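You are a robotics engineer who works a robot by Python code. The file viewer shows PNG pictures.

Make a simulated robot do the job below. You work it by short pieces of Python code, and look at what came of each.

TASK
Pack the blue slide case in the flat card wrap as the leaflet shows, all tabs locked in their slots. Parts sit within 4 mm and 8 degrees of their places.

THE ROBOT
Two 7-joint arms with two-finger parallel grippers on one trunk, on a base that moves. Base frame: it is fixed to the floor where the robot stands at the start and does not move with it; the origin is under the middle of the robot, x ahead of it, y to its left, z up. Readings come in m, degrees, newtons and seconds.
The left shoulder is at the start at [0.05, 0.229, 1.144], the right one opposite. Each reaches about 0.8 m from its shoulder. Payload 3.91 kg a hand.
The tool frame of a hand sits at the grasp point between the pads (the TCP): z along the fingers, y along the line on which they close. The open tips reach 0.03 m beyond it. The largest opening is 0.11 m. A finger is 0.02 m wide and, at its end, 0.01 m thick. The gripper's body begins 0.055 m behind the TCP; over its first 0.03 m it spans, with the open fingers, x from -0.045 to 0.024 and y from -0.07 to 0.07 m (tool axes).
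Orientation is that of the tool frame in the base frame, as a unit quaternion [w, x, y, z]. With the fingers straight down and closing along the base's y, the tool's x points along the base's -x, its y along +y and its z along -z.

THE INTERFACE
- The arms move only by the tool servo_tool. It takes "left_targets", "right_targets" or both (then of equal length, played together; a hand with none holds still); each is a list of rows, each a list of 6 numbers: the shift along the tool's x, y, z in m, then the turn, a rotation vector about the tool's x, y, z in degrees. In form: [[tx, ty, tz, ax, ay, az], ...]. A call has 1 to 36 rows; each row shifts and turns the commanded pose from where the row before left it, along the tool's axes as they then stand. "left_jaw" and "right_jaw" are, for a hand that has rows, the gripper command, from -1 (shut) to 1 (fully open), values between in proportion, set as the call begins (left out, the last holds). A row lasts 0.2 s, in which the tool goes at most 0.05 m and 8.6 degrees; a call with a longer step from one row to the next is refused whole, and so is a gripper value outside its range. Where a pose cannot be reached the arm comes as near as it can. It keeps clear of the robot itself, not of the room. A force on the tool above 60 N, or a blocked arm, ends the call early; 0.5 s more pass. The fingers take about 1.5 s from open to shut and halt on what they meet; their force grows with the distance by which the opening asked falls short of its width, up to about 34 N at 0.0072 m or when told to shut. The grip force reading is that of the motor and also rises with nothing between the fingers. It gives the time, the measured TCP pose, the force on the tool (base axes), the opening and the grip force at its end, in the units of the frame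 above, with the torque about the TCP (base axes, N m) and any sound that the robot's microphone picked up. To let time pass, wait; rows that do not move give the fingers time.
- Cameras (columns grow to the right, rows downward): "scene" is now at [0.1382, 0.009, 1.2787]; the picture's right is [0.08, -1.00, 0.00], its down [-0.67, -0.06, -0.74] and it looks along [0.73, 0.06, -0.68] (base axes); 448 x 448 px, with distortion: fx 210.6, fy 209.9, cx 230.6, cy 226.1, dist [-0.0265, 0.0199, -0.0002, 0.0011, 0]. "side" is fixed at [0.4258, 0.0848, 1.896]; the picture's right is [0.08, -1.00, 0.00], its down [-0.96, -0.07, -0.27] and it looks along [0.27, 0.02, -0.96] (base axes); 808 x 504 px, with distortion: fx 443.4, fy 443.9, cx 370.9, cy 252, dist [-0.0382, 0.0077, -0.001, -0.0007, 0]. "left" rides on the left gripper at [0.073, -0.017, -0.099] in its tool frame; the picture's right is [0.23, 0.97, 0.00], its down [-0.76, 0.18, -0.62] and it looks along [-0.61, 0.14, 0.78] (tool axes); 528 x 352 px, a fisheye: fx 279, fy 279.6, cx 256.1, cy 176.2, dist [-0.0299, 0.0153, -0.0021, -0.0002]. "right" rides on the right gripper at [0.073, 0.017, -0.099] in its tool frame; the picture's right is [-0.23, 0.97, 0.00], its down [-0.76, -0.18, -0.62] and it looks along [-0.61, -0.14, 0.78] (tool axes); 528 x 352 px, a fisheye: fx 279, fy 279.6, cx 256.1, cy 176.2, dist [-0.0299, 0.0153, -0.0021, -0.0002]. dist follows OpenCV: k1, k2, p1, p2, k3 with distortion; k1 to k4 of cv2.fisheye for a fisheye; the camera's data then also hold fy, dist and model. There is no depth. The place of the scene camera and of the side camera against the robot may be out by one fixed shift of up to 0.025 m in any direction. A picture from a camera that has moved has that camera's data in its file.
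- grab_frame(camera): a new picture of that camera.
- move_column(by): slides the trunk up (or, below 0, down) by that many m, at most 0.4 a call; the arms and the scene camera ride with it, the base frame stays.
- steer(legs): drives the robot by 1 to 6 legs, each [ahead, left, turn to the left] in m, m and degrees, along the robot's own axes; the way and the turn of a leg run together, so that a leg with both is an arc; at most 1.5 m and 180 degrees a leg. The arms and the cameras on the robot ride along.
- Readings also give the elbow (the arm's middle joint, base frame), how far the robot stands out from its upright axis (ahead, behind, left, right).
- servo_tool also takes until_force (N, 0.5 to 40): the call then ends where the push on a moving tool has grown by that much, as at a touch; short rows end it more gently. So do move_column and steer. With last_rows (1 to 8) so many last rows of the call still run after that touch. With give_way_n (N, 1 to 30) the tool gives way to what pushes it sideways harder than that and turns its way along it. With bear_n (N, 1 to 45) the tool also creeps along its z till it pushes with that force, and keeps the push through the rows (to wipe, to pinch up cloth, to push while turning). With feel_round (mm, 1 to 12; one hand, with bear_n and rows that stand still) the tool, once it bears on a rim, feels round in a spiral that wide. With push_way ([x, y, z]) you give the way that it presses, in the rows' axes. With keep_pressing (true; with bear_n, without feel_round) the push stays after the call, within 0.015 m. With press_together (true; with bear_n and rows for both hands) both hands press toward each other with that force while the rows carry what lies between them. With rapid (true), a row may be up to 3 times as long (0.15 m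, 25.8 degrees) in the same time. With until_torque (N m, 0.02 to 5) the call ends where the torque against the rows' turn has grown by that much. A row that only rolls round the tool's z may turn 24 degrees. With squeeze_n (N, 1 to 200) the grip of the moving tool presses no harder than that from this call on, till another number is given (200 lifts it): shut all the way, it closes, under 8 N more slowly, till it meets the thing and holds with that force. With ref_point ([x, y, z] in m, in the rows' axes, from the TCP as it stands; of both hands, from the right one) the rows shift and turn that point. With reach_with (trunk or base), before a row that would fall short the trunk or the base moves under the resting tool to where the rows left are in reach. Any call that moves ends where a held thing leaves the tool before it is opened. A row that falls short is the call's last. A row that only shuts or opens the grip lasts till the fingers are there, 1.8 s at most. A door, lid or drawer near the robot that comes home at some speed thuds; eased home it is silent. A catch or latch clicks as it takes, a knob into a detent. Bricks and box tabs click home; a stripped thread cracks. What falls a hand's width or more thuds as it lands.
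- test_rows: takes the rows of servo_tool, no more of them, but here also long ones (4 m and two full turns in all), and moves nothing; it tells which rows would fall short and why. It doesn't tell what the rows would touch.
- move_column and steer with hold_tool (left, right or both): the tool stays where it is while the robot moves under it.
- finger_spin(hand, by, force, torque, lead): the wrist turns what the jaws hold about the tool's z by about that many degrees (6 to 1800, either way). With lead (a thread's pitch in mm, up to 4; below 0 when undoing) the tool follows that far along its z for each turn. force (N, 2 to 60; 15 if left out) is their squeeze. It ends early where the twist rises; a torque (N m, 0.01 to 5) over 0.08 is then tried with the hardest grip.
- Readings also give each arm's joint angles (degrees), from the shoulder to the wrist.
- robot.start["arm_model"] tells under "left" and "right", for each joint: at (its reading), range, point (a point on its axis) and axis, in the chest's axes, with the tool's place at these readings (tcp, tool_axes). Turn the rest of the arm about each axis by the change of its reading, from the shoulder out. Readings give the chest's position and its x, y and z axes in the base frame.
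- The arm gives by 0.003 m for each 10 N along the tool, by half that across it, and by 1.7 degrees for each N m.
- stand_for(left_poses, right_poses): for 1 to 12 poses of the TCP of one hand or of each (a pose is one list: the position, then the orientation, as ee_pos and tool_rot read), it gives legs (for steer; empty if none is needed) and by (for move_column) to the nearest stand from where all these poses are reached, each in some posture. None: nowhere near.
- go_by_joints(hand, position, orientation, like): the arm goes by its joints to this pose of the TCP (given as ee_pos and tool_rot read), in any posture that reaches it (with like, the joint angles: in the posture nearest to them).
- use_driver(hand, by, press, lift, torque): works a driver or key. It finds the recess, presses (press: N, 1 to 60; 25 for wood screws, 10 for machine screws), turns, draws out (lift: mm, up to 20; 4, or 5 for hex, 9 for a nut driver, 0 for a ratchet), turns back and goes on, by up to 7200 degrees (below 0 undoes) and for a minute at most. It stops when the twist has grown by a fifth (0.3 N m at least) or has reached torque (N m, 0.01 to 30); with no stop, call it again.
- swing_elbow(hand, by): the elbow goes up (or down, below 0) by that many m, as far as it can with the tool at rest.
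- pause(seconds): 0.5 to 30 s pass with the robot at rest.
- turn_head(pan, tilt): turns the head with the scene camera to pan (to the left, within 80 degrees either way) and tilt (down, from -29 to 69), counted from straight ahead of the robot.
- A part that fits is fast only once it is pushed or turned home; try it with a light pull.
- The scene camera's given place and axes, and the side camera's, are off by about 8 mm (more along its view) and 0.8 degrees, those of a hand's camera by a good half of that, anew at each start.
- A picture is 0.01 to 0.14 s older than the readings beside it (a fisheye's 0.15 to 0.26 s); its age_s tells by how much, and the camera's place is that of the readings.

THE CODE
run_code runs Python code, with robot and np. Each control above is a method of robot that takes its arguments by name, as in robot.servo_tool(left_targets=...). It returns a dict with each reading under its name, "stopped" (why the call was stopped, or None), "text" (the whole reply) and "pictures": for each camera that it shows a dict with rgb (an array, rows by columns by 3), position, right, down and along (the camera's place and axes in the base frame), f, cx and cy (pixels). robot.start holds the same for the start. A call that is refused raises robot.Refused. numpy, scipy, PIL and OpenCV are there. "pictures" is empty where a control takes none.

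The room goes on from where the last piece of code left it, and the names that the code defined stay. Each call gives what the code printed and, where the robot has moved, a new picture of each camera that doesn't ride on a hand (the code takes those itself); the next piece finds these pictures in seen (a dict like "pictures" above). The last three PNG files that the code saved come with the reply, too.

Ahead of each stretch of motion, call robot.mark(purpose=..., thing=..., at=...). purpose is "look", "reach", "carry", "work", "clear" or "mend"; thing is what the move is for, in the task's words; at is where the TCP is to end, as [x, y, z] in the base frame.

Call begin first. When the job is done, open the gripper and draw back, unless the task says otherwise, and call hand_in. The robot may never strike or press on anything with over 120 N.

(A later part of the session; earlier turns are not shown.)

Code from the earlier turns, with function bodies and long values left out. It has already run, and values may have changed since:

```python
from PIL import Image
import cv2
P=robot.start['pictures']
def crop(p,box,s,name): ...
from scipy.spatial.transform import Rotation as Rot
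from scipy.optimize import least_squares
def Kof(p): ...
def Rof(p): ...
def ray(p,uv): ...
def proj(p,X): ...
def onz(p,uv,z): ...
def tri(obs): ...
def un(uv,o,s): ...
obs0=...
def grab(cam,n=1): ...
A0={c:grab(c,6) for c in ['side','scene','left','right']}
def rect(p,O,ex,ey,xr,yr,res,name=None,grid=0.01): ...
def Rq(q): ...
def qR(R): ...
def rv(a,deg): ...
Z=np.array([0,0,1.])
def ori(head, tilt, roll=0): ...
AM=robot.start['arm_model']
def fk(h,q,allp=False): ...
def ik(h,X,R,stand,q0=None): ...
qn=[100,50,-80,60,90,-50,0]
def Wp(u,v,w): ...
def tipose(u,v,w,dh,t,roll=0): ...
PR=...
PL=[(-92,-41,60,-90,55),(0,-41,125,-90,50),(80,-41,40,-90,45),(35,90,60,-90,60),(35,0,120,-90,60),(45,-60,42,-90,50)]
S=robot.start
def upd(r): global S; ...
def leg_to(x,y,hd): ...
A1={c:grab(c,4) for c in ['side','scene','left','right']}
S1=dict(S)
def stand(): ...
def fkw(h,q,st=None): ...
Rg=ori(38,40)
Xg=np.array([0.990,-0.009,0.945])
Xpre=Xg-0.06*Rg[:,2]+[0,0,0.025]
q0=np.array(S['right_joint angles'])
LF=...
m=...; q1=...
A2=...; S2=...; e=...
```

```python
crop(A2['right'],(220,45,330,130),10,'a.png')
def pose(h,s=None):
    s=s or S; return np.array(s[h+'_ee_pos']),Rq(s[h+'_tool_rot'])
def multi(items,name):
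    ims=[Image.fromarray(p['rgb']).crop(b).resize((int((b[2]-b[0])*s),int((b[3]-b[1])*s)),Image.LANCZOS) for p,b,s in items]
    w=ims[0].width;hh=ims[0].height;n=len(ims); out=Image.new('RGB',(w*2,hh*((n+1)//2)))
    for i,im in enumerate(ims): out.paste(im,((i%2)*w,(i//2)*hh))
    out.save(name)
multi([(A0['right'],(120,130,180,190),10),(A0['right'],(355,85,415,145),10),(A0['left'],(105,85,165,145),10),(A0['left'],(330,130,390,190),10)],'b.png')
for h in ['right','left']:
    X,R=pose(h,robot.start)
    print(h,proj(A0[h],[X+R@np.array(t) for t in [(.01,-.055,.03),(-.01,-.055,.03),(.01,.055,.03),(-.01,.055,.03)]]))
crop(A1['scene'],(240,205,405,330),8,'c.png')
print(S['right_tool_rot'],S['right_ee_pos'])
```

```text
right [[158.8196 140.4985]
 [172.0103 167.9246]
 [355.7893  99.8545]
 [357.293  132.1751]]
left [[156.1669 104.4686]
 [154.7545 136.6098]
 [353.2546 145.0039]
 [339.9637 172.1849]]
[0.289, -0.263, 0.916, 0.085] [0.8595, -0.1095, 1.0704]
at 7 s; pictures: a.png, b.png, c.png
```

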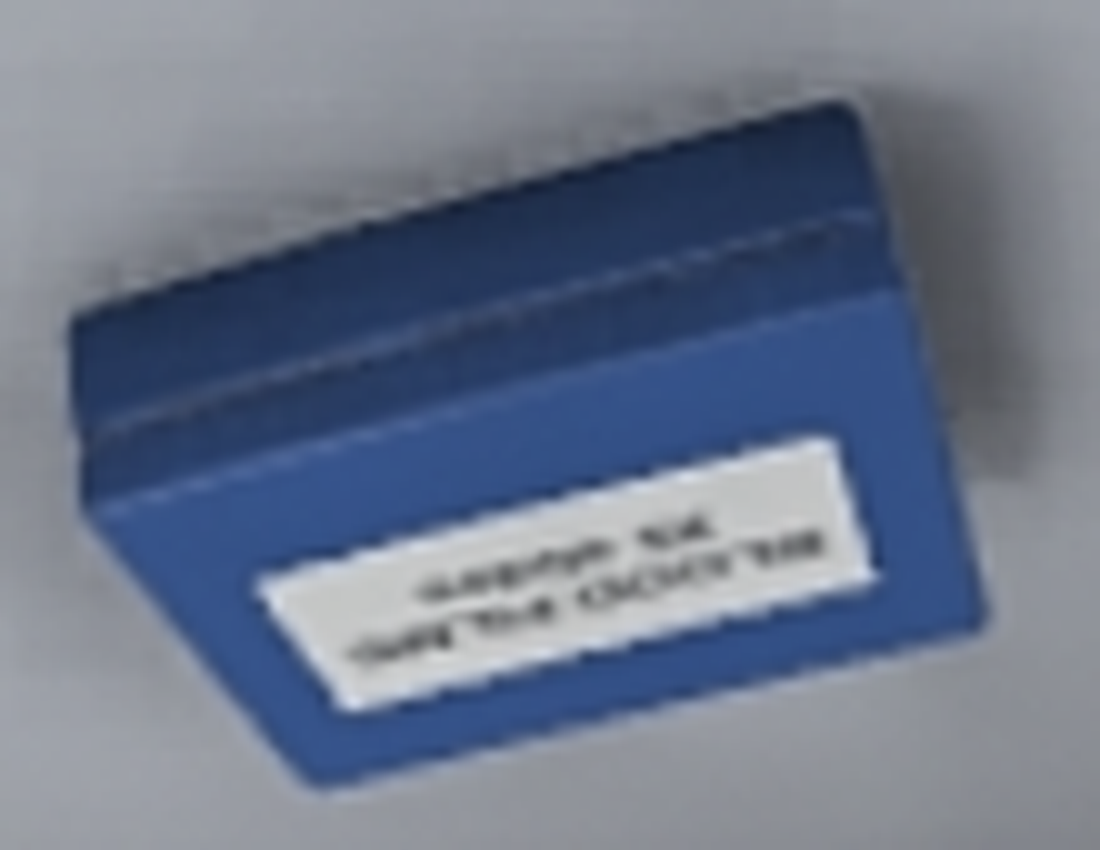

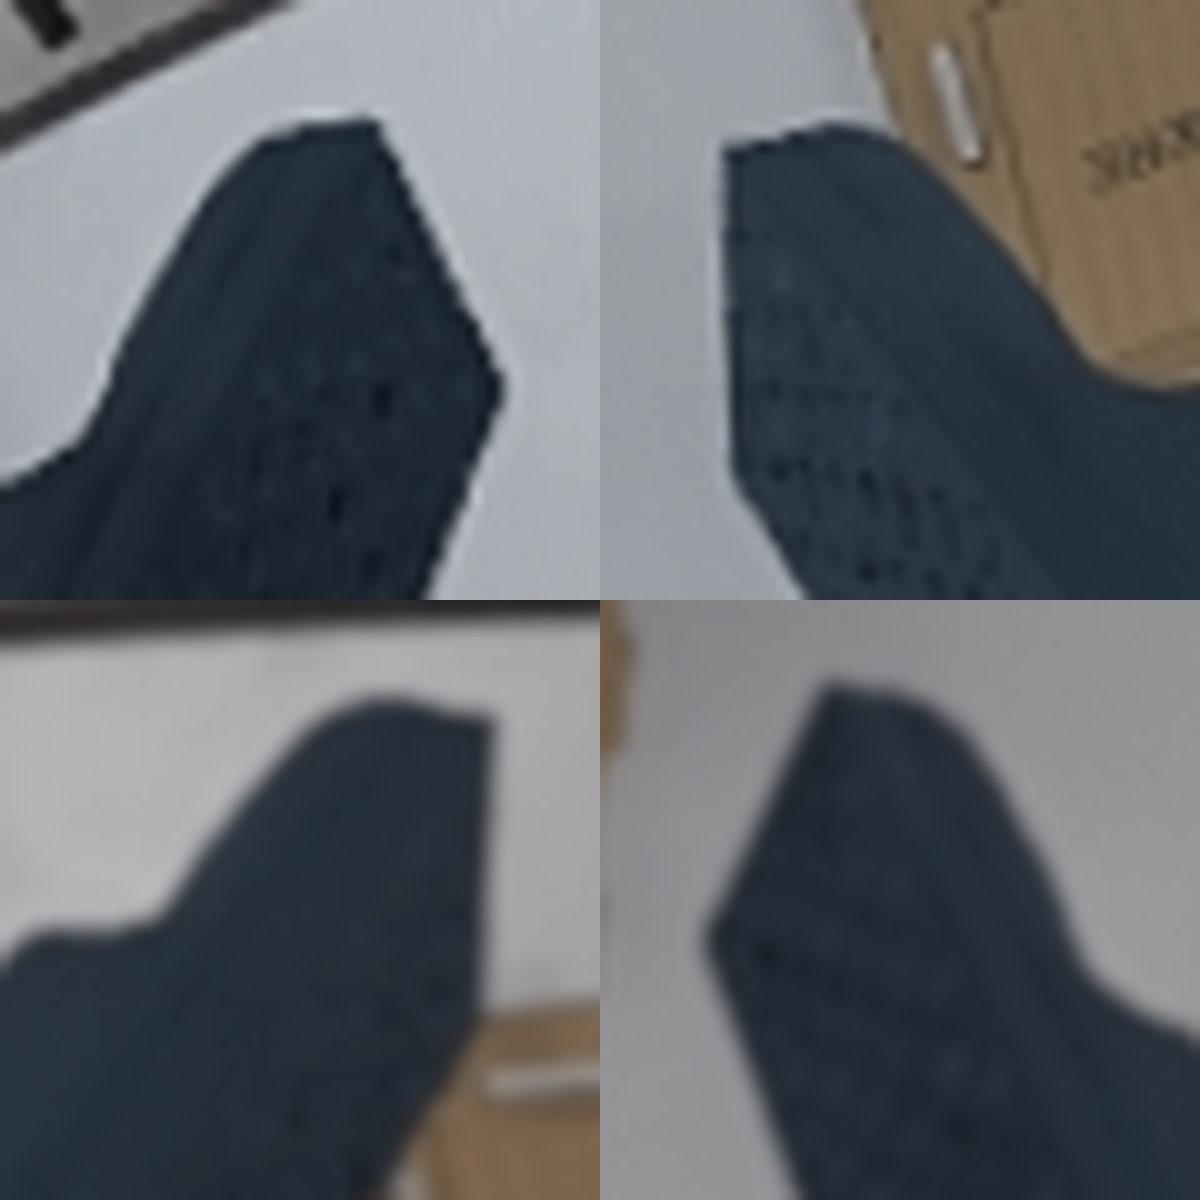

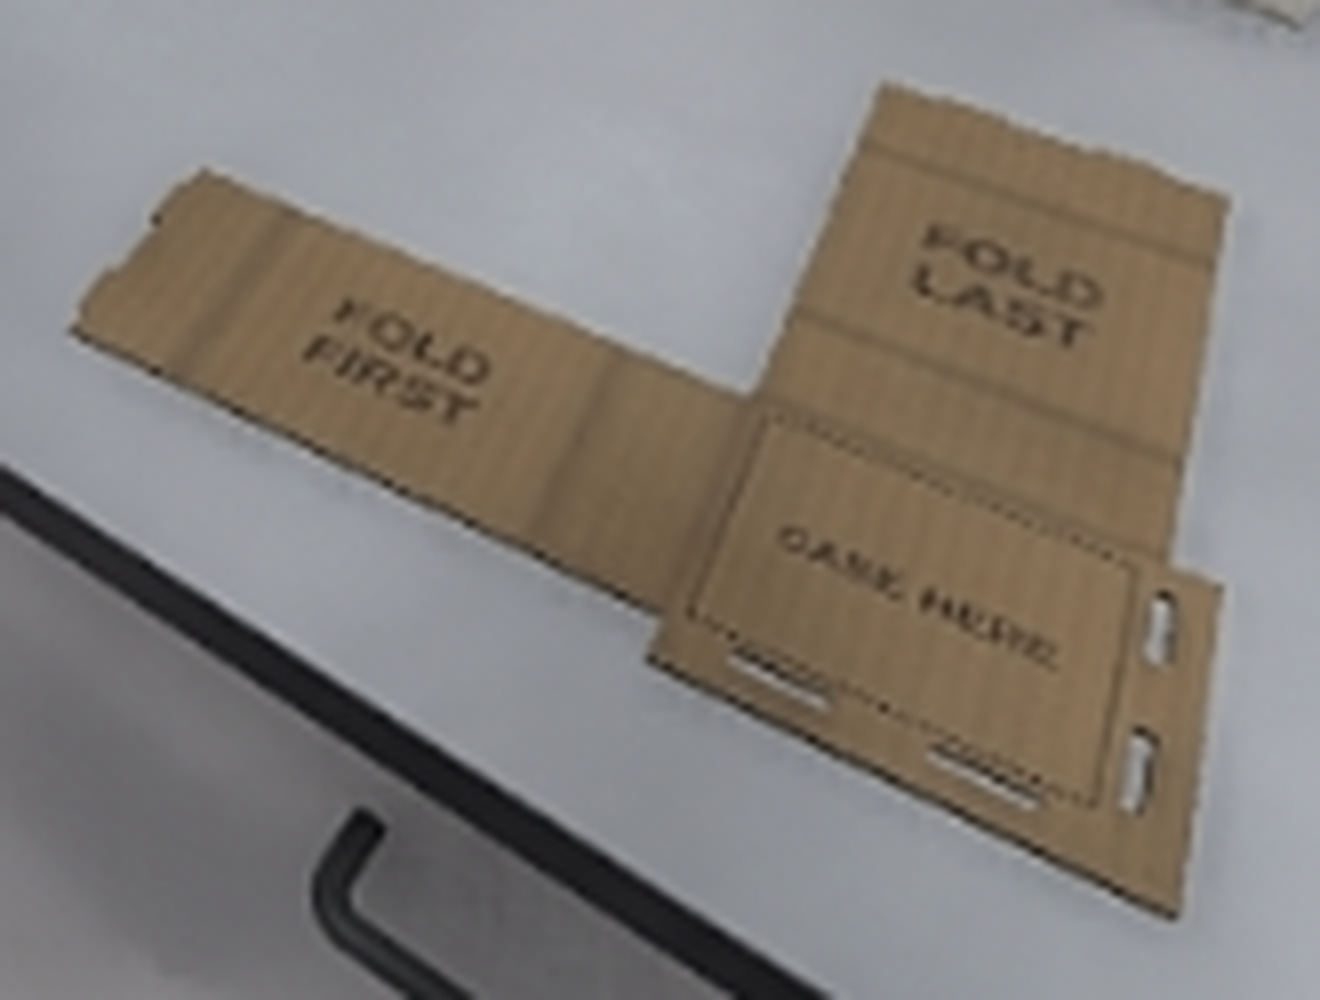

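```python
def U(d,o,s): return {k:un(v,o,s) for k,v in d.items()}
OBS=[]  # (camera name, picture, {point:uv})
o=dict(obs0['side']); o.update(U(dict(dFL=(562,553),dFR=(806,506),dNR=(847,712),dNL=(598,762)),(230,215),6))
o.update(U(dict(cFL=(135,340),cFR=(508,105),cNR=(748,390),cNL=(370,632),bNL=(358,700),lFL=(247,383),lFR=(525,210),lNR=(636,340),lNL=(356,520)),(390,100),12))
OBS.append(('side',P['side'],o))
o=dict(obs0['scene']); o.update(U(dict(cFL=(152,275),cFR=(470,173),cNR=(695,287),cNL=(365,390),bNL=(365,510)),(228,128),18)); OBS.append(('scene',P['scene'],o))
OBS.append(('left',P['left'],obs0['left']))
OBS.append(('right',A0['right'],U(dict(NR=(82,459),NL=(596,259),IN=(674,689),E1N=(1200,106),E1F=(1232,446),dNR=(206,506),dNL=(597,347),dFL=(652,682)),(370,30),9)))
o=U(dict(NR=(140,17),NL=(599,98),IN=(503,466),FR=(83,392),E1N=(1257,359),E1F=(1141,645),E2L=(394,978),dNR=(197,94),dNL=(558,162),dFL=(487,448),dFR=(150,378)),(125,0),6)
o.update(U(dict(cNR=(175,345),cNL=(505,305),cFL=(722,655),cFR=(390,662),bNL=(575,197),bNR=(245,238),lNR=(262,434),lNL=(513,417),lFL=(617,573),lFR=(372,587)),(25,170),14))
OBS.append(('right',A1['right'],o))
OBS.append(('scene',A1['scene'],U(dict(NR=(1178,912),NL=(645,652),IN=(753,398),FR=(1226,586),E1N=(69,328),E1F=(205,169),E2L=(884,80),E2R=(1232,198),dNR=(1097,803),dNL=(690,612),dFL=(772,412),dFR=(1138,566)),(240,205),8)))
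OBS.append(('left',A1['left'],U(dict(NL=(48,82),IN=(17,206),E1N=(229,240),E1F=(187,334)),(0,0),2.5)))
OBS.append(('right',A2['right'],U(dict(bNR=(66,318),bNL=(855,93),cNR=(83,518),cNL=(908,287),cFL=(995,628),cFR=(312,797),lNR=(254,581),lNL=(834,432),lFL=(878,580),lFR=(343,715)),(220,45),10)))
TIP={'right':[un((375,117),(120,130),10),un((507,388),(120,130),10),un((122,147),(355,85),10),un((132,475),(355,85),10)],
     'left':[un((497,115),(105,85),10),un((480,430),(105,85),10),un((225,78),(330,130),10),un((102,340),(330,130),10)]}
MOUNT={}
for h in ['left','right']:
    Ms=[];ts=[]
    for s,p in [(robot.start,P[h]),(S1,A1[h])]:
        X,R=pose(h,s); Ms.append(R.T@Rof(p)); ts.append(R.T@(p['position']-X))
    M=Rot.from_matrix(Ms).mean().as_matrix(); print(h,ts)
    MOUNT[h]={**P[h],'position':np.mean(ts,0),'right':M[:,0],'down':M[:,1],'along':M[:,2]}
def adj(p,d):
    R=Rof(p); R2=R@Rot.from_rotvec(np.radians(d[3:])).as_matrix()
    return {**p,'position':p['position']+R@d[:3]/1000,'right':R2[:,0],'down':R2[:,1],'along':R2[:,2]}
G=dict(ox=560,oy=204,zt=912,hd=15.5,th=3,uR=114,uL=0,vN=-98,vF=2,du0=4,du1=96,dv0=-3,dv1=-80,
       e1u=-174,w1=83,e1z=0,e2v=167,w2=102,e2z=0,cx=1000,cy=-3,ch=38,cl=92,cw=77,cz=31,ll=66,lw=34,tw=10,tz=30)
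def model(g):
    Rw=rv(Z,g['hd']); f=lambda u,v,w=0:(np.array([g['ox'],g['oy'],g['zt']+g['th']])+Rw@np.array([v,-u,w]))/1000
    Rc=rv(Z,g['ch']); c=lambda u,v,w:(np.array([g['cx'],g['cy'],g['zt']])+Rc@np.array([v,-u,w]))/1000
    m=dict(IN=f(0,0),NR=f(g['uR'],g['vN']),NL=f(g['uL'],g['vN']),FR=f(g['uR'],g['vF']),E1F=f(g['e1u'],0,g['e1z']),E1N=f(g['e1u'],-g['w1'],g['e1z']),E2L=f(0,g['e2v'],g['e2z']),E2R=f(g['w2'],g['e2v'],g['e2z']),
      dFL=f(g['du0'],g['dv0']),dFR=f(g['du1'],g['dv0']),dNL=f(g['du0'],g['dv1']),dNR=f(g['du1'],g['dv1']))
    for k,(a,b) in dict(FL=(-.5,.5),FR=(.5,.5),NL=(-.5,-.5),NR=(.5,-.5)).items():
        m['c'+k]=c(a*g['cl'],b*g['cw'],g['cz']); m['b'+k]=c(a*(g['cl']-1),b*(g['cw']-1),0); m['l'+k]=c(a*g['ll'],b*g['lw'],g['cz'])
    return m
CN=['side','scene','left','right']; PRI={'th':(3,.3),'tw':(10,.5),'tz':(30,.7)}
def ba():
    global G,CAL
    ks=list(G); n=len(ks)
    def f(x,show=False):
        g=dict(zip(ks,x[:n])); cal={c:x[n+6*i:n+6*i+6] for i,c in enumerate(CN)}; m=model(g); res=[]
        for i,(c,p,o) in enumerate(OBS):
            e=x[n+24+6*i:n+30+6*i]
            d=proj(adj(p,cal[c]+e),[m[k] for k in o])-np.array(list(o.values())); res+=[d.ravel()/0.4,e/np.array([.7,.7,.7,.1,.1,.1])]
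            if show: print(c,np.abs(d).max().round(2),d.std().round(2),e.round(2))
        for h in TIP:
            d=proj(adj(MOUNT[h],cal[h]),np.array([(g['tw'],-55,g['tz']),(-g['tw'],-55,g['tz']),(g['tw'],55,g['tz']),(-g['tw'],55,g['tz'])])/1000)-np.array(TIP[h]); res.append(d.ravel()/0.7)
            if show: print(h,'tip',d.ravel().round(1))
        for c in CN: res.append(cal[c]/(np.array([10,10,14,.7,.7,.7]) if c in CN[:2] else np.array([3,3,4,.35,.35,.35])))
        res.append([(g[k]-v[0])/v[1] for k,v in PRI.items()])
        return np.concatenate(res)
    s=least_squares(f,np.r_[[G[k] for k in ks],np.zeros(24+6*len(OBS))],loss='soft_l1',f_scale=2,max_nfev=30); f(s.x,True)
    sd=np.sqrt(np.diag(np.linalg.inv(s.jac.T@s.jac)))
    G=dict(zip(ks,s.x[:n])); CAL={c:s.x[n+6*i:n+6*i+6] for i,c in enumerate(CN)}
    print(', '.join(f'{k}={G[k]:.1f}({sd[i]:.1f})' for i,k in enumerate(ks))); print(CAL)
ba()
```

```text
left [array([ 0.0754, -0.0165, -0.0987]), array([ 0.0728, -0.0176, -0.0996])]
right [array([ 0.0735,  0.016 , -0.1   ]), array([ 0.0724,  0.0178, -0.0995])]
side 0.59 0.19 [ 0.02  0.02  0.02  0.   -0.   -0.  ]
scene 0.63 0.27 [ 0.33 -0.08 -0.13 -0.02  0.08 -0.  ]
left 0.31 0.15 [ 0.42  0.24 -0.33 -0.04  0.07 -0.02]
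right 1.01 0.39 [ 0.11 -0.04  0.13  0.   -0.05  0.03]
right 0.68 0.27 [-0.05 -0.04  0.61  0.02  0.04 -0.03]
scene 0.4 0.2 [-0.31  0.14  0.12  0.01 -0.08  0.01]
left 0.73 0.31 [-0.17 -0.15 -0.35  0.02 -0.08  0.05]
right 0.91 0.4 [-0.08  0.09 -0.03 -0.03  0.01 -0.02]
right tip [-0.3 -0.3 -0.   0.4  0.2 -0.1 -0.  -0.1]
left tip [ 0.1  0.5  0.4 -0.1 -0.1 -0.3 -0.4 -0.1]
ox=566.4(0.9), oy=204.2(0.9), zt=896.5(1.3), hd=15.5(0.1), th=2.9(0.3), uR=115.9(0.5), uL=-0.2(0.5), vN=-98.3(0.5), vF=2.8(0.6), du0=5.1(0.4), du1=97.3(0.5), dv0=-3.3(0.5), dv1=-80.6(0.5), e1u=-173.6(0.5), w1=84.0(0.5), e1z=0.6(0.7), e2v=167.6(1.1), w2=104.3(0.7), e2z=0.1(1.2), cx=1011.4(1.8), cy=-8.3(1.2), ch=39.3(0.2), cl=95.8(0.6), cw=80.4(0.7), cz=29.6(0.5), ll=70.7(0.6), lw=36.7(0.7), tw=9.5(0.2), tz=29.8(0.7)
{'side': array([ 3.5   ,  4.692 , 10.5589,  0.1435, -0.0107, -0.1422]), 'scene': array([ 3.4211, 13.6474, -5.014 , -0.3825, -0.3377,  0.5351]), 'left': array([ 2.1037,  2.8244,  0.4977, -0.2962, -0.1968,  0.0293]), 'right': array([-2.3694, -1.4667,  9.3106, -0.0502, -0.1178, -0.3143])}
at 7 s; pictures: none, as the robot has not moved
```

```python
from scipy.spatial.transform import Slerp
def interp(A,B,n,ease=True):
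    s=np.arange(1,n+1)/n
    if ease: s=0.4*s+0.6*(3*s**2-2*s**3)
    s=np.clip(s,0,1); sl=Slerp([0,1],Rot.from_matrix([A[1],B[1]]))
    return [(A[0]+(B[0]-A[0])*t,sl(t).as_matrix()) for t in s]
def nrows(A,B,v=0.035,w=6.4):
    return max(1,int(np.ceil(max(np.linalg.norm(B[0]-A[0])/v,np.degrees(Rot.from_matrix(A[1].T@B[1]).magnitude())/w))))
def torows(A,path):
    rows=[]
    for B in path:
        rows.append([float(a) for a in np.r_[A[1].T@(B[0]-A[0]),np.degrees(Rot.from_matrix(A[1].T@B[1]).as_rotvec())]]); A=B
    return rows
def brief(r,hs=('left','right')):
    print('t',r.get('clock'),'stopped:',r['stopped'],[l for l in r['text'].split('\n') if not l.startswith(('left_','right_','clock','trunk t','robot x','stands','chest','head pan'))])
    for h in hs: print(' ',h,r[h+'_ee_pos'],'F',r[h+'_ft_force'],'T',r[h+'_torque'],'gap',r[h+'_finger_gap'],r[h+'_grasp_force'],'q',r[h+'_joint angles'])
def run(left=None,right=None,test=False,frm={},**kw):
    a={}
    for h,p in (('left',left),('right',right)):
        if p is not None: a[h+'_targets']=torows(frm.get(h) or pose(h),p)
    if test: print(robot.test_rows(**a)['text']); return
    r=upd(robot.servo_tool(**a,**kw)); brief(r,[k[:-8] for k in a])
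    for h,p in (('left',left),('right',right)):
        if p is not None: print('  err',h,((pose(h)[0]-p[-1][0])*1000).round(1),np.degrees(Rot.from_matrix(p[-1][1].T@pose(h)[1]).as_rotvec()).round(2))
    return r
def casegrasp():
    R=ori(G['ch'],38); tip=np.array([G['cx'],G['cy'],G['zt']+10.5])/1000+rv(Z,G['ch'])@np.array([0.006,0,0])
    return tip-0.03*R[:,2],R
Gp=casegrasp(); pre=(Gp[0]-0.05*Gp[1][:,2],Gp[1]); print(Gp[0],ik('right',*Gp,stand(),S['right_joint angles']))
path=interp(pose('right'),pre,7)
run(right=path+interp(pre,Gp,3),test=True)
```

```text
[ 1.0018 -0.0162  0.9306] (array([ 75.6966,  53.5642, -65.53  ,  21.3315,  95.9118, -54.0463, -35.4221]), np.float64(0.0013333230386285183), np.float64(19.331516128421598))
every row is in reach
at 7 s; pictures: scene, side
```

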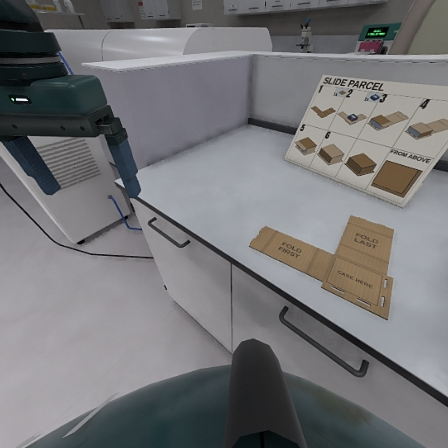

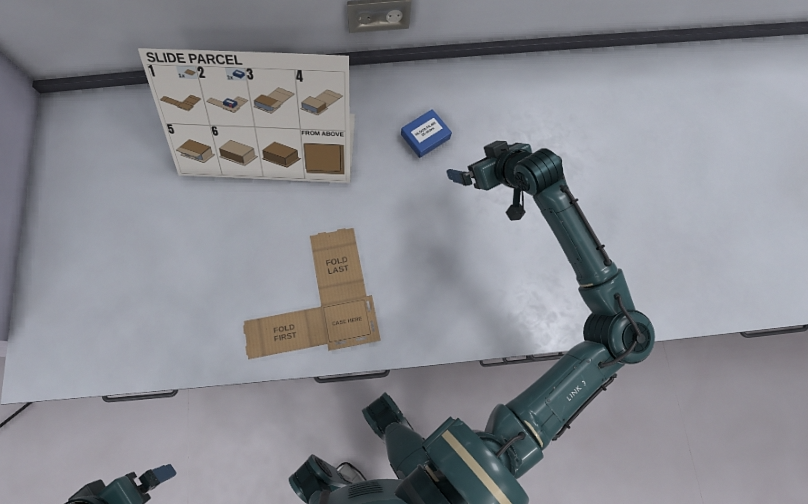

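```python
pre=(Gp[0]-0.06*Gp[1][:,2],Gp[1])
robot.mark(purpose='reach',thing='blue slide case',at=Gp[0].tolist())
run(right=interp(pose('right'),pre,6))
S3=dict(S); A3={c:grab(c,4) for c in ['side','right']}
def cam(A,c): return adj(A[c],CAL[c])
def over(p,pts,box,s,name,lines=()):
    im=np.array(Image.fromarray(p['rgb']).crop(box).resize((int((box[2]-box[0])*s),int((box[3]-box[1])*s)),Image.LANCZOS))
    t=lambda X:((proj(p,X)-box[:2]+.5)*s-.5).round().astype(np.int32)
    if len(pts):
        for q in t(pts): cv2.circle(im,tuple(int(a) for a in q),2,(255,0,0),-1)
    for a,b in lines: cv2.polylines(im,[t(np.linspace(a,b,12))],False,(0,255,0),1)
    Image.fromarray(im).save(name)
m=model(G)
over(cam(A3,'right'),[m[k] for k in m if k[0] in 'cbl'],(130,20,390,200),5,'a.png')
```

```text
t 8.9 stopped: None ["right joints allow a turn about the tool's z of: [190.0, -150.0]"]
  right [0.9736, -0.0414, 0.9766] F [0.4, 0.1, -0.1] T [-0.01, 0.02, -0.02] gap 0.1101 0.1 q [79.7, 69.3, -76.3, 46.7, 97.2, -54.5, -21.4]
  err right [ 0.4 -1.8 -1.3] [ 0.33  0.08 -0.25]
at 9 s; pictures: scene, side, a.png
```

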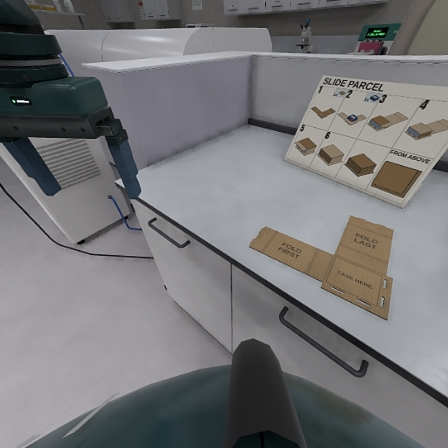

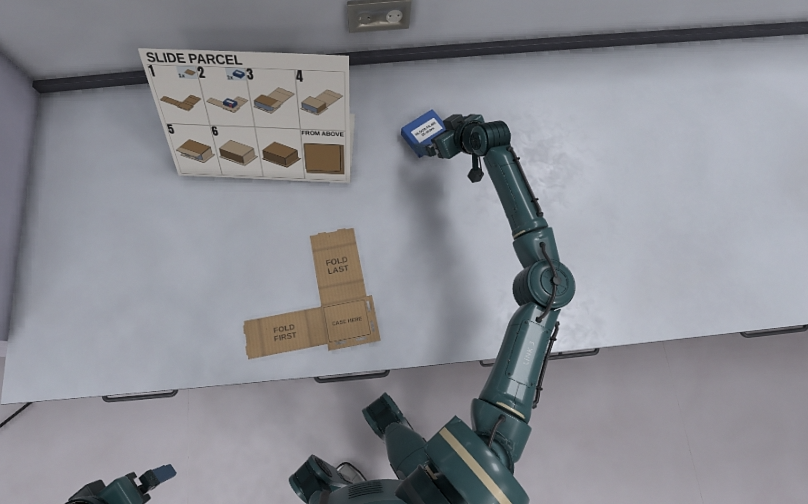

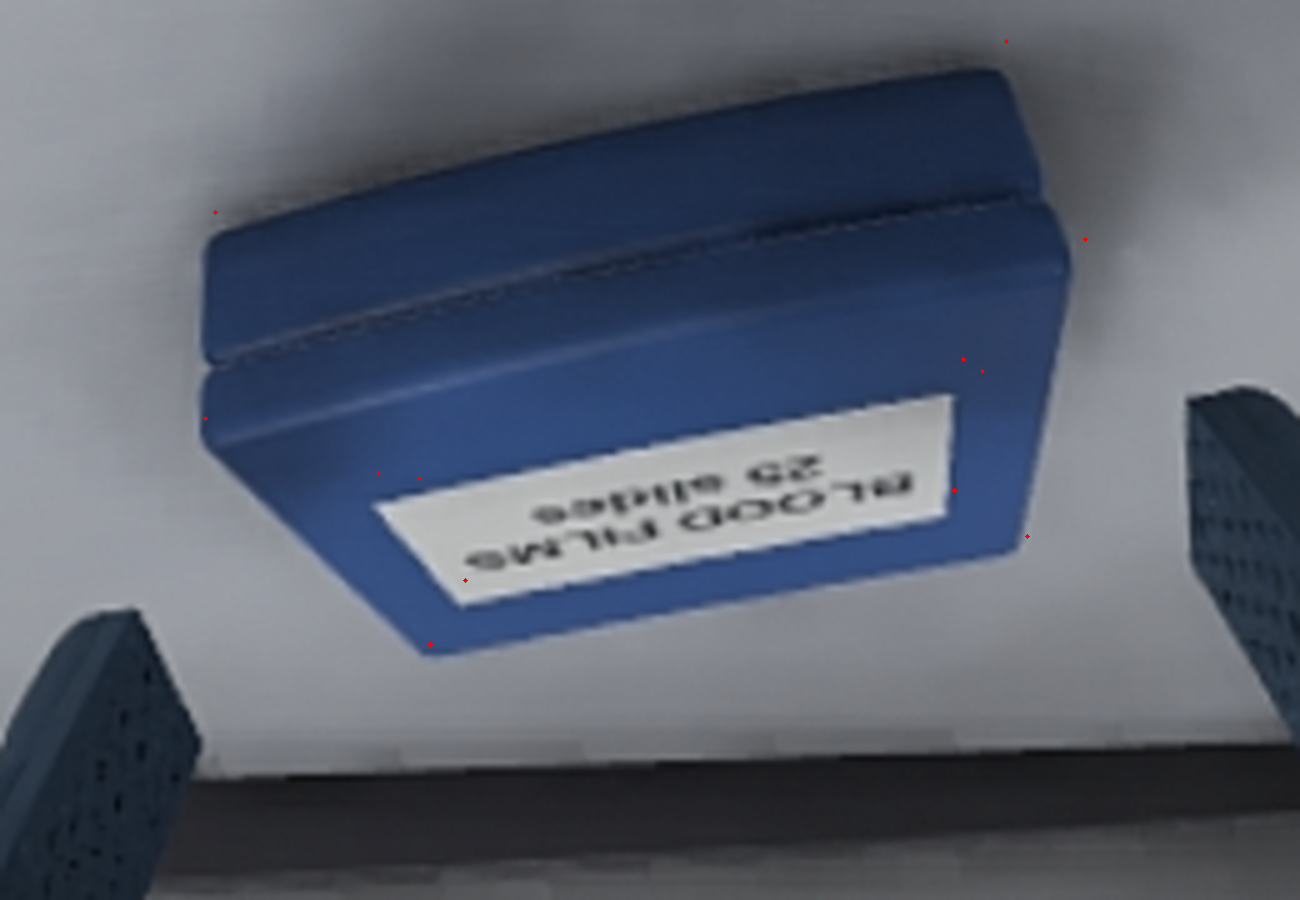

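```python
for s,p in [(S2,A2['right']),(S3,A3['right'])]:
    X,R=pose('right',s); print(R.T@(p['position']-X),np.degrees(Rot.from_matrix(Rof(MOUNT['right']).T@R.T@Rof(p)).as_rotvec()))
for i in range(3):
    r=robot.grab_frame(camera='right'); print(r['pictures']['right']['position'],r['pictures']['right']['along'],list(r.keys()))
OBS.append(('right',A3['right'],U(dict(bNR=(203,232),bNL=(1004,61),cNR=(199,449),cNL=(1076,270),cFL=(1020,550),cFR=(425,660),lNR=(373,503),lNL=(954,392),lFL=(947,513),lFR=(461,607)),(130,20),5)))
for h in MOUNT: MOUNT[h]['position']=np.array([0.0731,0.017 if h=='right' else -0.017,-0.0993])
ba()
```

```text
[ 0.0736  0.0151 -0.0983] [ 0.1993 -0.0659 -0.1349]
[ 0.0734  0.0169 -0.0993] [ 0.1672 -0.0157 -0.0146]
[ 0.8707 -0.1035  1.0097] [ 0.8326  0.4967 -0.2452] ['stopped', 'text', 'taken', 'pictures']
[ 0.8707 -0.1035  1.0097] [ 0.8326  0.4967 -0.2452] ['stopped', 'text', 'taken', 'pictures']
[ 0.8707 -0.1035  1.0097] [ 0.8326  0.4967 -0.2452] ['stopped', 'text', 'taken', 'pictures']
side 0.64 0.2 [ 0.01  0.03  0.02  0.01  0.   -0.  ]
scene 0.61 0.28 [ 0.28 -0.11 -0.15 -0.01  0.07  0.01]
left 0.34 0.15 [ 0.43  0.58 -0.22 -0.08  0.07 -0.01]
right 0.98 0.4 [ 0.18 -0.18 -0.03  0.04 -0.02  0.03]
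right 0.75 0.28 [-0.19 -0.19  0.21  0.07  0.01 -0.05]
scene 0.41 0.2 [-0.26  0.17  0.14  0.01 -0.08  0.  ]
left 0.7 0.3 [-0.28 -0.   -0.4   0.02 -0.1   0.01]
right 0.75 0.41 [-0.31  0.75  0.02 -0.1  -0.02 -0.02]
right 1.15 0.55 [ 0.27 -1.48  0.06 -0.    0.03  0.02]
right tip [-0.2 -0.2  0.1  0.4  0.2  0.1 -0.1  0.1]
left tip [ 0.1  0.3  0.5 -0.2 -0.1 -0.3 -0.4 -0.1]
ox=567.2(0.8), oy=204.2(0.7), zt=897.7(1.1), hd=15.5(0.1), th=2.9(0.3), uR=115.9(0.5), uL=-0.2(0.5), vN=-98.5(0.5), vF=2.8(0.6), du0=5.1(0.4), du1=97.3(0.5), dv0=-3.4(0.5), dv1=-80.7(0.5), e1u=-173.6(0.5), w1=84.2(0.5), e1z=0.4(0.7), e2v=167.8(1.1), w2=104.4(0.7), e2z=0.3(1.2), cx=1012.8(1.2), cy=-8.5(0.8), ch=39.3(0.2), cl=96.1(0.5), cw=80.6(0.6), cz=30.4(0.3), ll=70.6(0.4), lw=36.5(0.5), tw=9.6(0.2), tz=29.7(0.7)
{'side': array([ 2.5596,  5.6217,  8.3876,  0.2646,  0.0482, -0.1619]), 'scene': array([ 3.4478, 13.1265, -5.6449, -0.3051, -0.3083,  0.4943]), 'left': array([ 2.495 ,  1.3699, -0.2343, -0.5657, -0.2703, -0.0548]), 'right': array([-2.5024, -1.6226,  8.7255, -0.3079, -0.1049, -0.3137])}
at 9 s; pictures: none, as the robot has not moved
```

```python
Gp=casegrasp()
robot.mark(purpose='reach',thing='blue slide case',at=Gp[0].tolist())
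r=run(right=interp(pose('right'),Gp,4))
S4=dict(S); A4={c:grab(c,3) for c in ['right']}
if r['stopped'] is None and np.linalg.norm(r['right_ft_force'])<4:
    r=upd(robot.servo_tool(right_targets=[[0]*6],right_jaw=-1,squeeze_n=20)); brief(r,['right'])
S5=dict(S); A5={c:grab(c,3) for c in ['right']}
m=model(G)
over(cam(A4,'right'),[m[k] for k in m if k[0] in 'cbl'],(100,80,420,260),4,'a.png')
over(cam(A5,'right'),[m[k] for k in m if k[0] in 'cbl'],(100,80,420,260),4,'b.png')
```

```text
t 10.3 stopped: None ["right joints allow a turn about the tool's z of: [210.0, -130.0]"]
  right [1.0017, -0.0147, 0.933] F [0.8, -0.7, 0.4] T [-0.02, 0.03, -0.02] gap 0.1101 0.2 q [78.0, 53.1, -72.4, 19.3, 101.8, -53.7, -36.7]
  err right [-1.5  1.7  1.1] [-0.13  0.18 -0.04]
t 11.4 stopped: None ["right joints allow a turn about the tool's z of: [210.0, -130.0]"]
  right [1.0021, -0.0143, 0.932] F [0.6, -1.1, -0.2] T [0.04, 0.0, 0.04] gap 0.0969 20.5 q [77.6, 53.6, -72.2, 20.3, 101.8, -53.1, -36.2]
at 11 s; pictures: scene, side, a.png, b.png
```

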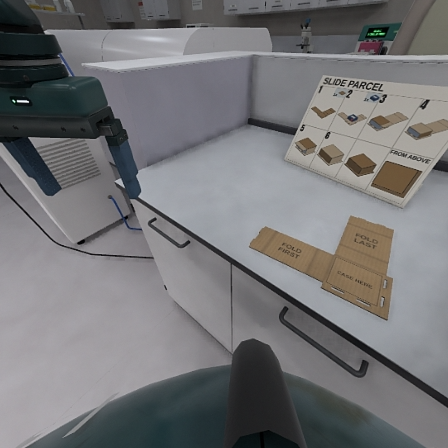

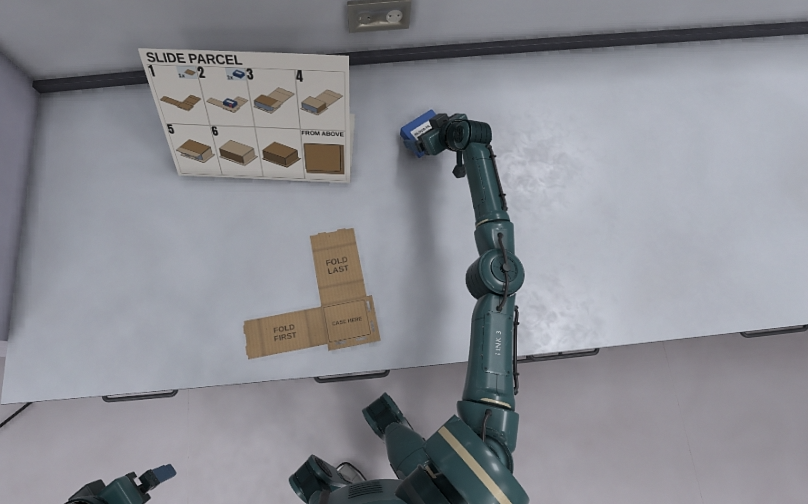

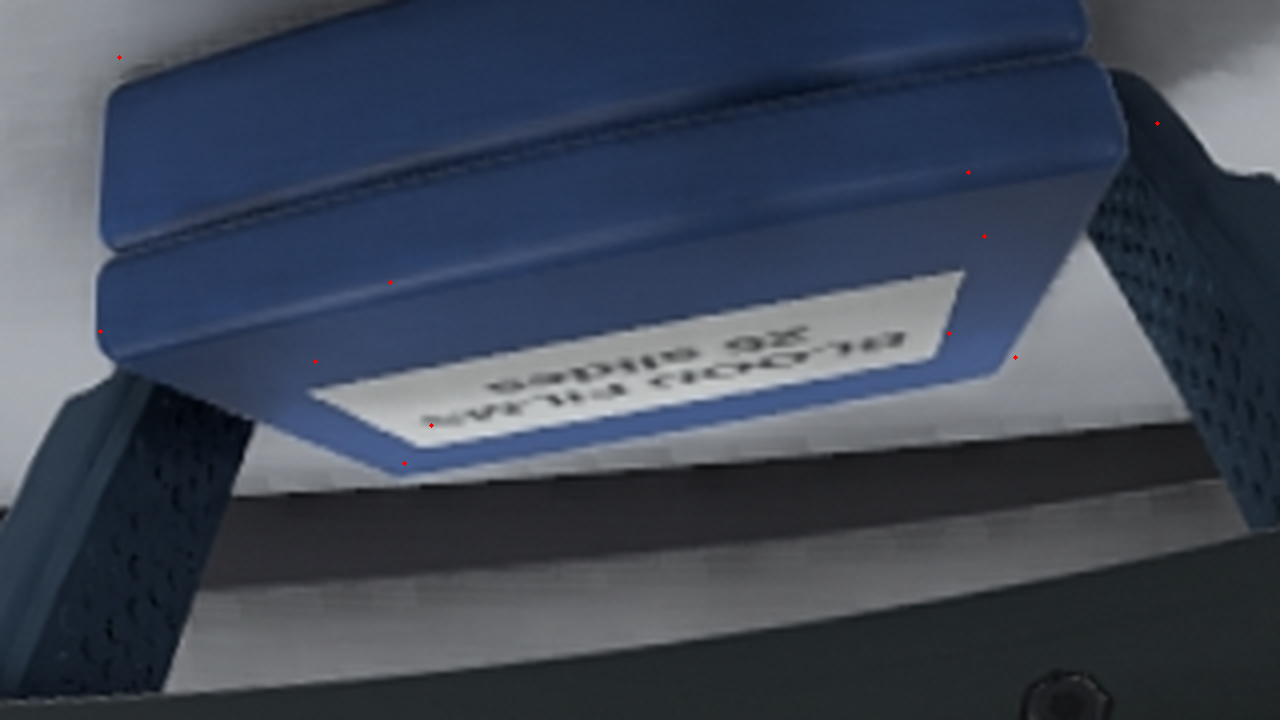

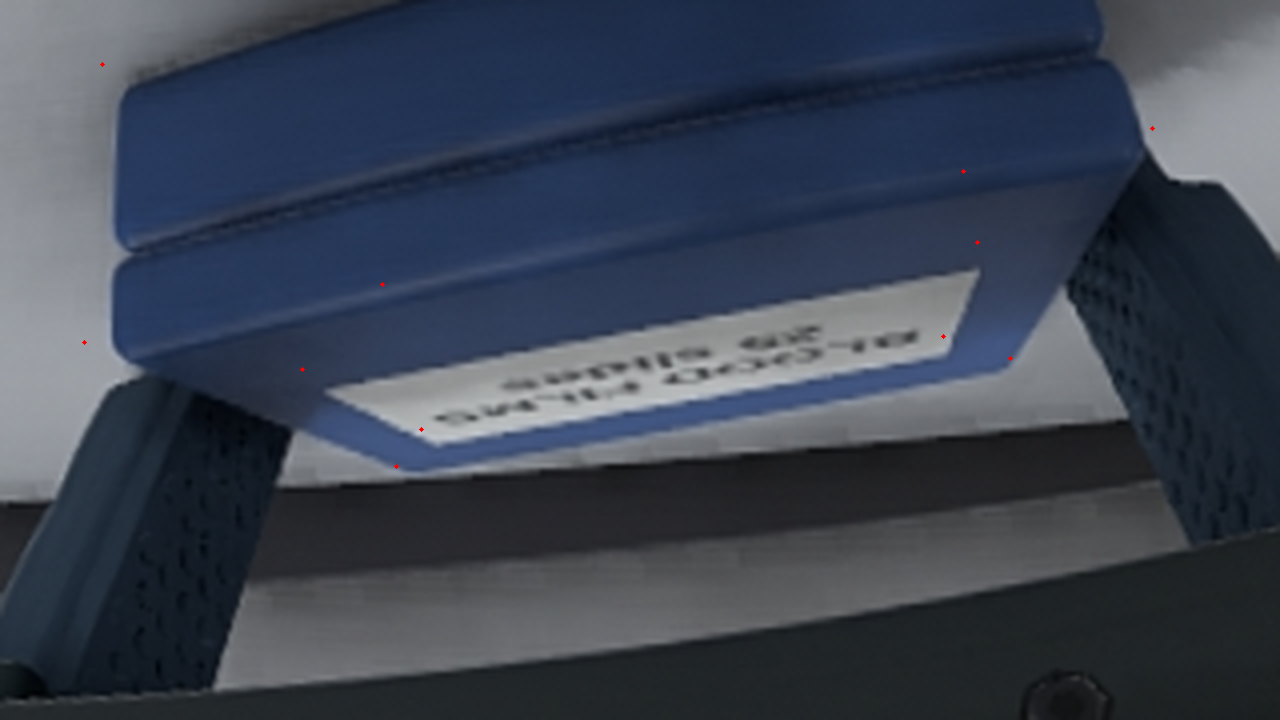

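```python
OBS.append(('right',A4['right'],U(dict(cFL=(998,374),cFR=(398,479),lNR=(307,392),lNL=(967,269),lFL=(934,357),lFR=(420,449)),(100,80),4)))
PRI['cl']=(97.0,0.3); ba()
O=np.array([G['ox'],G['oy'],G['zt']])/1000; HD=G['hd']
import time
def fkfast(h,q):
    m=AMn[h]; R=np.eye(3); t=np.zeros(3)
    for i in range(7):
        a=np.radians(q[i]-m['at'][i]); Ri=np.eye(3)+np.sin(a)*m['K'][i]+(1-np.cos(a))*m['K2'][i]; p=m['point'][i]; t=R@(p-Ri@p)+t; R=R@Ri
    return R@m['tcp']+t,R@m['tool_axes'].T
AMn={}
for h in AM:
    m={k:np.array(v,float) for k,v in AM[h].items()}; m['K']=[np.cross(np.eye(3),a/np.linalg.norm(a)) for a in m['axis']]; m['K2']=[k@k for k in m['K']]; AMn[h]=m
print(fkfast('right',qn)[0],fk('right',qn)[0]); fkslow=fk
def fk(h,q,allp=False): return fkslow(h,q,True) if allp else fkfast(h,q)
t0=time.time()
for st in [(0.06,0.08,20,1.144),(0.06,0.08,20,1.22),(0.08,0.10,20,1.22),(0.06,0.12,15,1.144),(0.06,0.12,15,1.22),(0.07,0.15,12,1.144),(0.07,0.15,12,1.22),(0.05,0.10,18,1.144)]:
    print(st)
    for h,PP in [('right',PR),('left',PL)]:
        out=[]
        for p in PP:
            q,e,m=ik(h,*tipose(*p),st,[80,50,-70,100,100,-90,30]); out.append((round(e),round(m)))
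        print('  ',h,out)
print(time.time()-t0)
```

```text
side 0.65 0.21 [ 0.01  0.03  0.02  0.01  0.   -0.  ]
scene 0.58 0.27 [ 0.22 -0.1  -0.18 -0.01  0.06  0.01]
left 0.36 0.15 [ 0.55  0.67 -0.16 -0.09  0.09  0.  ]
right 1.02 0.41 [ 0.22 -0.31 -0.1   0.07 -0.01  0.02]
right 0.87 0.31 [-0.23 -0.16  0.05  0.07  0.01 -0.1 ]
scene 0.43 0.2 [-0.21  0.15  0.16  0.01 -0.07 -0.  ]
left 0.67 0.29 [-0.31  0.09 -0.45  0.01 -0.11 -0.01]
right 0.71 0.41 [-0.7   1.33 -0.04 -0.14 -0.06 -0.03]
right 1.24 0.54 [-0.25 -0.36  0.77 -0.02 -0.02  0.02]
right 0.74 0.41 [ 0.7  -2.03 -0.56  0.01  0.08  0.06]
right tip [-0.1 -0.2  0.2  0.4  0.2  0.1 -0.2  0.1]
left tip [ 0.1  0.2  0.5 -0.3 -0.1 -0.3 -0.5 -0.1]
ox=568.0(0.7), oy=204.9(0.7), zt=897.9(0.9), hd=15.6(0.1), th=2.8(0.3), uR=116.0(0.5), uL=-0.3(0.5), vN=-98.7(0.4), vF=2.8(0.6), du0=5.1(0.4), du1=97.3(0.5), dv0=-3.4(0.5), dv1=-80.8(0.5), e1u=-173.8(0.5), w1=84.4(0.5), e1z=0.4(0.7), e2v=168.2(1.1), w2=104.6(0.7), e2z=0.4(1.2), cx=1015.1(0.8), cy=-8.0(0.7), ch=39.3(0.2), cl=96.7(0.3), cw=81.4(0.5), cz=30.6(0.3), ll=71.3(0.3), lw=36.8(0.4), tw=9.6(0.2), tz=29.6(0.7)
{'side': array([ 1.6541,  7.5997,  6.729 ,  0.4419,  0.0707, -0.1979]), 'scene': array([ 3.3745, 12.8387, -5.7031, -0.251 , -0.3205,  0.4624]), 'left': array([ 2.4232,  1.1182, -0.357 , -0.6879, -0.2387, -0.0916]), 'right': array([-2.6792, -2.0973,  8.4803, -0.5244, -0.0487, -0.2824])}
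[ 0.7025 -0.3875  0.0357] [ 0.7025 -0.3875  0.0357]
(0.06, 0.08, 20, 1.144)
   right [(0, 20), (0, 25), (0, 48), (0, 38), (0, 25), (0, 30), (0, 17), (0, 14)]
   left [(0, 50), (0, 48), (0, 37), (0, 25), (0, 42), (0, 45)]
(0.06, 0.08, 20, 1.22)
   right [(0, 25), (0, 25), (0, 50), (0, 45), (0, 30), (0, 39), (0, 21), (0, 16)]
   left [(0, 50), (0, 50), (0, 37), (0, 18), (0, 41), (0, 45)]
(0.08, 0.1, 20, 1.22)
   right [(0, 19), (0, 29), (0, 43), (0, 39), (0, 30), (0, 35), (0, 15), (0, 10)]
   left [(0, 50), (0, 48), (0, 37), (0, 25), (0, 43), (0, 45)]
(0.06, 0.12, 15, 1.144)
   right [(0, 18), (0, 25), (0, 48), (0, 35), (0, 25), (0, 33), (0, 15), (0, 12)]
   left [(0, 44), (0, 47), (0, 39), (0, 32), (0, 46), (0, 47)]
(0.06, 0.12, 15, 1.22)
   right [(0, 24), (0, 26), (0, 50), (0, 44), (0, 30), (0, 41), (0, 19), (0, 14)]
   left [(0, 49), (0, 48), (0, 39), (0, 28), (0, 46), (0, 47)]
(0.07, 0.15, 12, 1.144)
   right [(0, 15), (0, 25), (0, 45), (0, 34), (0, 25), (0, 33), (0, 12), (0, 9)]
   left [(0, 37), (0, 42), (0, 39), (0, 37), (0, 48), (0, 43)]
(0.07, 0.15, 12, 1.22)
   right [(0, 21), (0, 28), (0, 47), (0, 43), (0, 31), (0, 40), (0, 16), (0, 11)]
   left [(0, 42), (0, 42), (0, 40), (0, 33), (0, 48), (0, 47)]
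(0.05, 0.1, 18, 1.144)
   right [(0, 20), (0, 25), (0, 48), (0, 36), (0, 25), (0, 32), (0, 17), (0, 14)]
   left [(0, 51), (0, 49), (0, 36), (0, 25), (0, 42), (0, 44)]
6.564657926559448
at 11 s; pictures: none, as the robot has not moved
```

```python
from scipy.interpolate import CubicSpline
from scipy.special import comb
def bez(Ps,Ra,Rb,n,ease=True):
    s=np.arange(1,n+1)/n
    if ease: s=np.clip(0.4*s+0.6*(3*s**2-2*s**3),0,1)
    Ps=np.array(Ps);k=len(Ps)-1; tt=np.linspace(0,1,200)
    C=sum(comb(k,i)*((1-tt)**(k-i)*tt**i)[:,None]*Ps[i] for i in range(k+1))
    L=np.r_[0,np.cumsum(np.linalg.norm(np.diff(C,axis=0),axis=1))]; L/=L[-1]
    sl=Slerp([0,1],Rot.from_matrix([Ra,Rb]))
    return [(np.array([np.interp(t,L,C[:,j]) for j in range(3)]),sl(t).as_matrix()) for t in s]
ST=(0.055,0.12,17)
Xf,Rf=tipose(75,-45,85,0,38)
st=stand(); dR=rv(Z,st[2]-ST[2]); Xn=dR@(Xf-[ST[0],ST[1],0])+[st[0],st[1],0]; Rn=dR@Rf; print(Xn)
X,R=pose('right')
path=bez([X,X+[0,0,0.10],[0.80,-0.05,1.02],Xn],R,Rn,18)
print(min(np.linalg.norm(LF-(x+r@np.array([0,0.07,0.03])),axis=1).min() for x,r in path))
t=robot.test_rows(right_targets=torows((X,R),path))['text']; print(t)
if t.startswith('every'):
    robot.mark(purpose='carry',thing='blue slide case',at=tipose(51,-36,14,0,38)[0].tolist())
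    r=run(right=path)
    if r['stopped'] is None:
        A6={c:grab(c,3) for c in ['right']}; S6=dict(S)
        r=upd(robot.steer(legs=[leg_to(*ST)])); brief(r); print(r['robot x, y, heading'])
        A7={c:grab(c,4) for c in ['right','left','scene']}; S7=dict(S)
        m=model(G); wk=[k for k in m if k[0] not in 'cbl']
        over(cam(A7,'right'),[m[k] for k in wk],(0,0,528,352),2.5,'a.png')
        over(cam(A7,'left'),[m[k] for k in wk],(0,0,400,260),3.5,'b.png')
        over(cam(A7,'scene'),[m[k] for k in wk],(160,160,340,300),7,'c.png')
```

```text
[0.5296 0.2453 1.0066]
0.1146509181362482
every row is in reach
t 15.5 stopped: None ["right joints allow a turn about the tool's z of: [110.0, -280.0]"]
  right [0.5324, 0.2442, 1.0081] F [-0.2, -0.7, -0.6] T [-0.01, 0.03, 0.0] gap 0.0969 20.0 q [85.5, 45.9, -81.9, 129.4, 53.3, -91.2, 82.5]
  err right [ 2.8 -1.1  1.5] [-0.1   0.4  -0.03]
t 17.3 stopped: None []
  left [0.3242, 0.4367, 1.1409] F [-0.1, 0.3, 0.3] T [-0.01, 0.03, -0.02] gap 0.1102 0.1 q [102.8, 52.6, -67.5, 115.9, 113.1, -115.1, 70.1]
  right [0.5272, 0.1203, 1.0084] F [-0.3, -0.5, -2.5] T [-0.02, 0.03, 0.0] gap 0.0969 20.2 q [85.5, 45.9, -81.9, 129.4, 53.4, -91.3, 82.4]
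[0.056, 0.1232, 17.9]
at 17 s; pictures: scene, side, a.png, b.png, c.png
```

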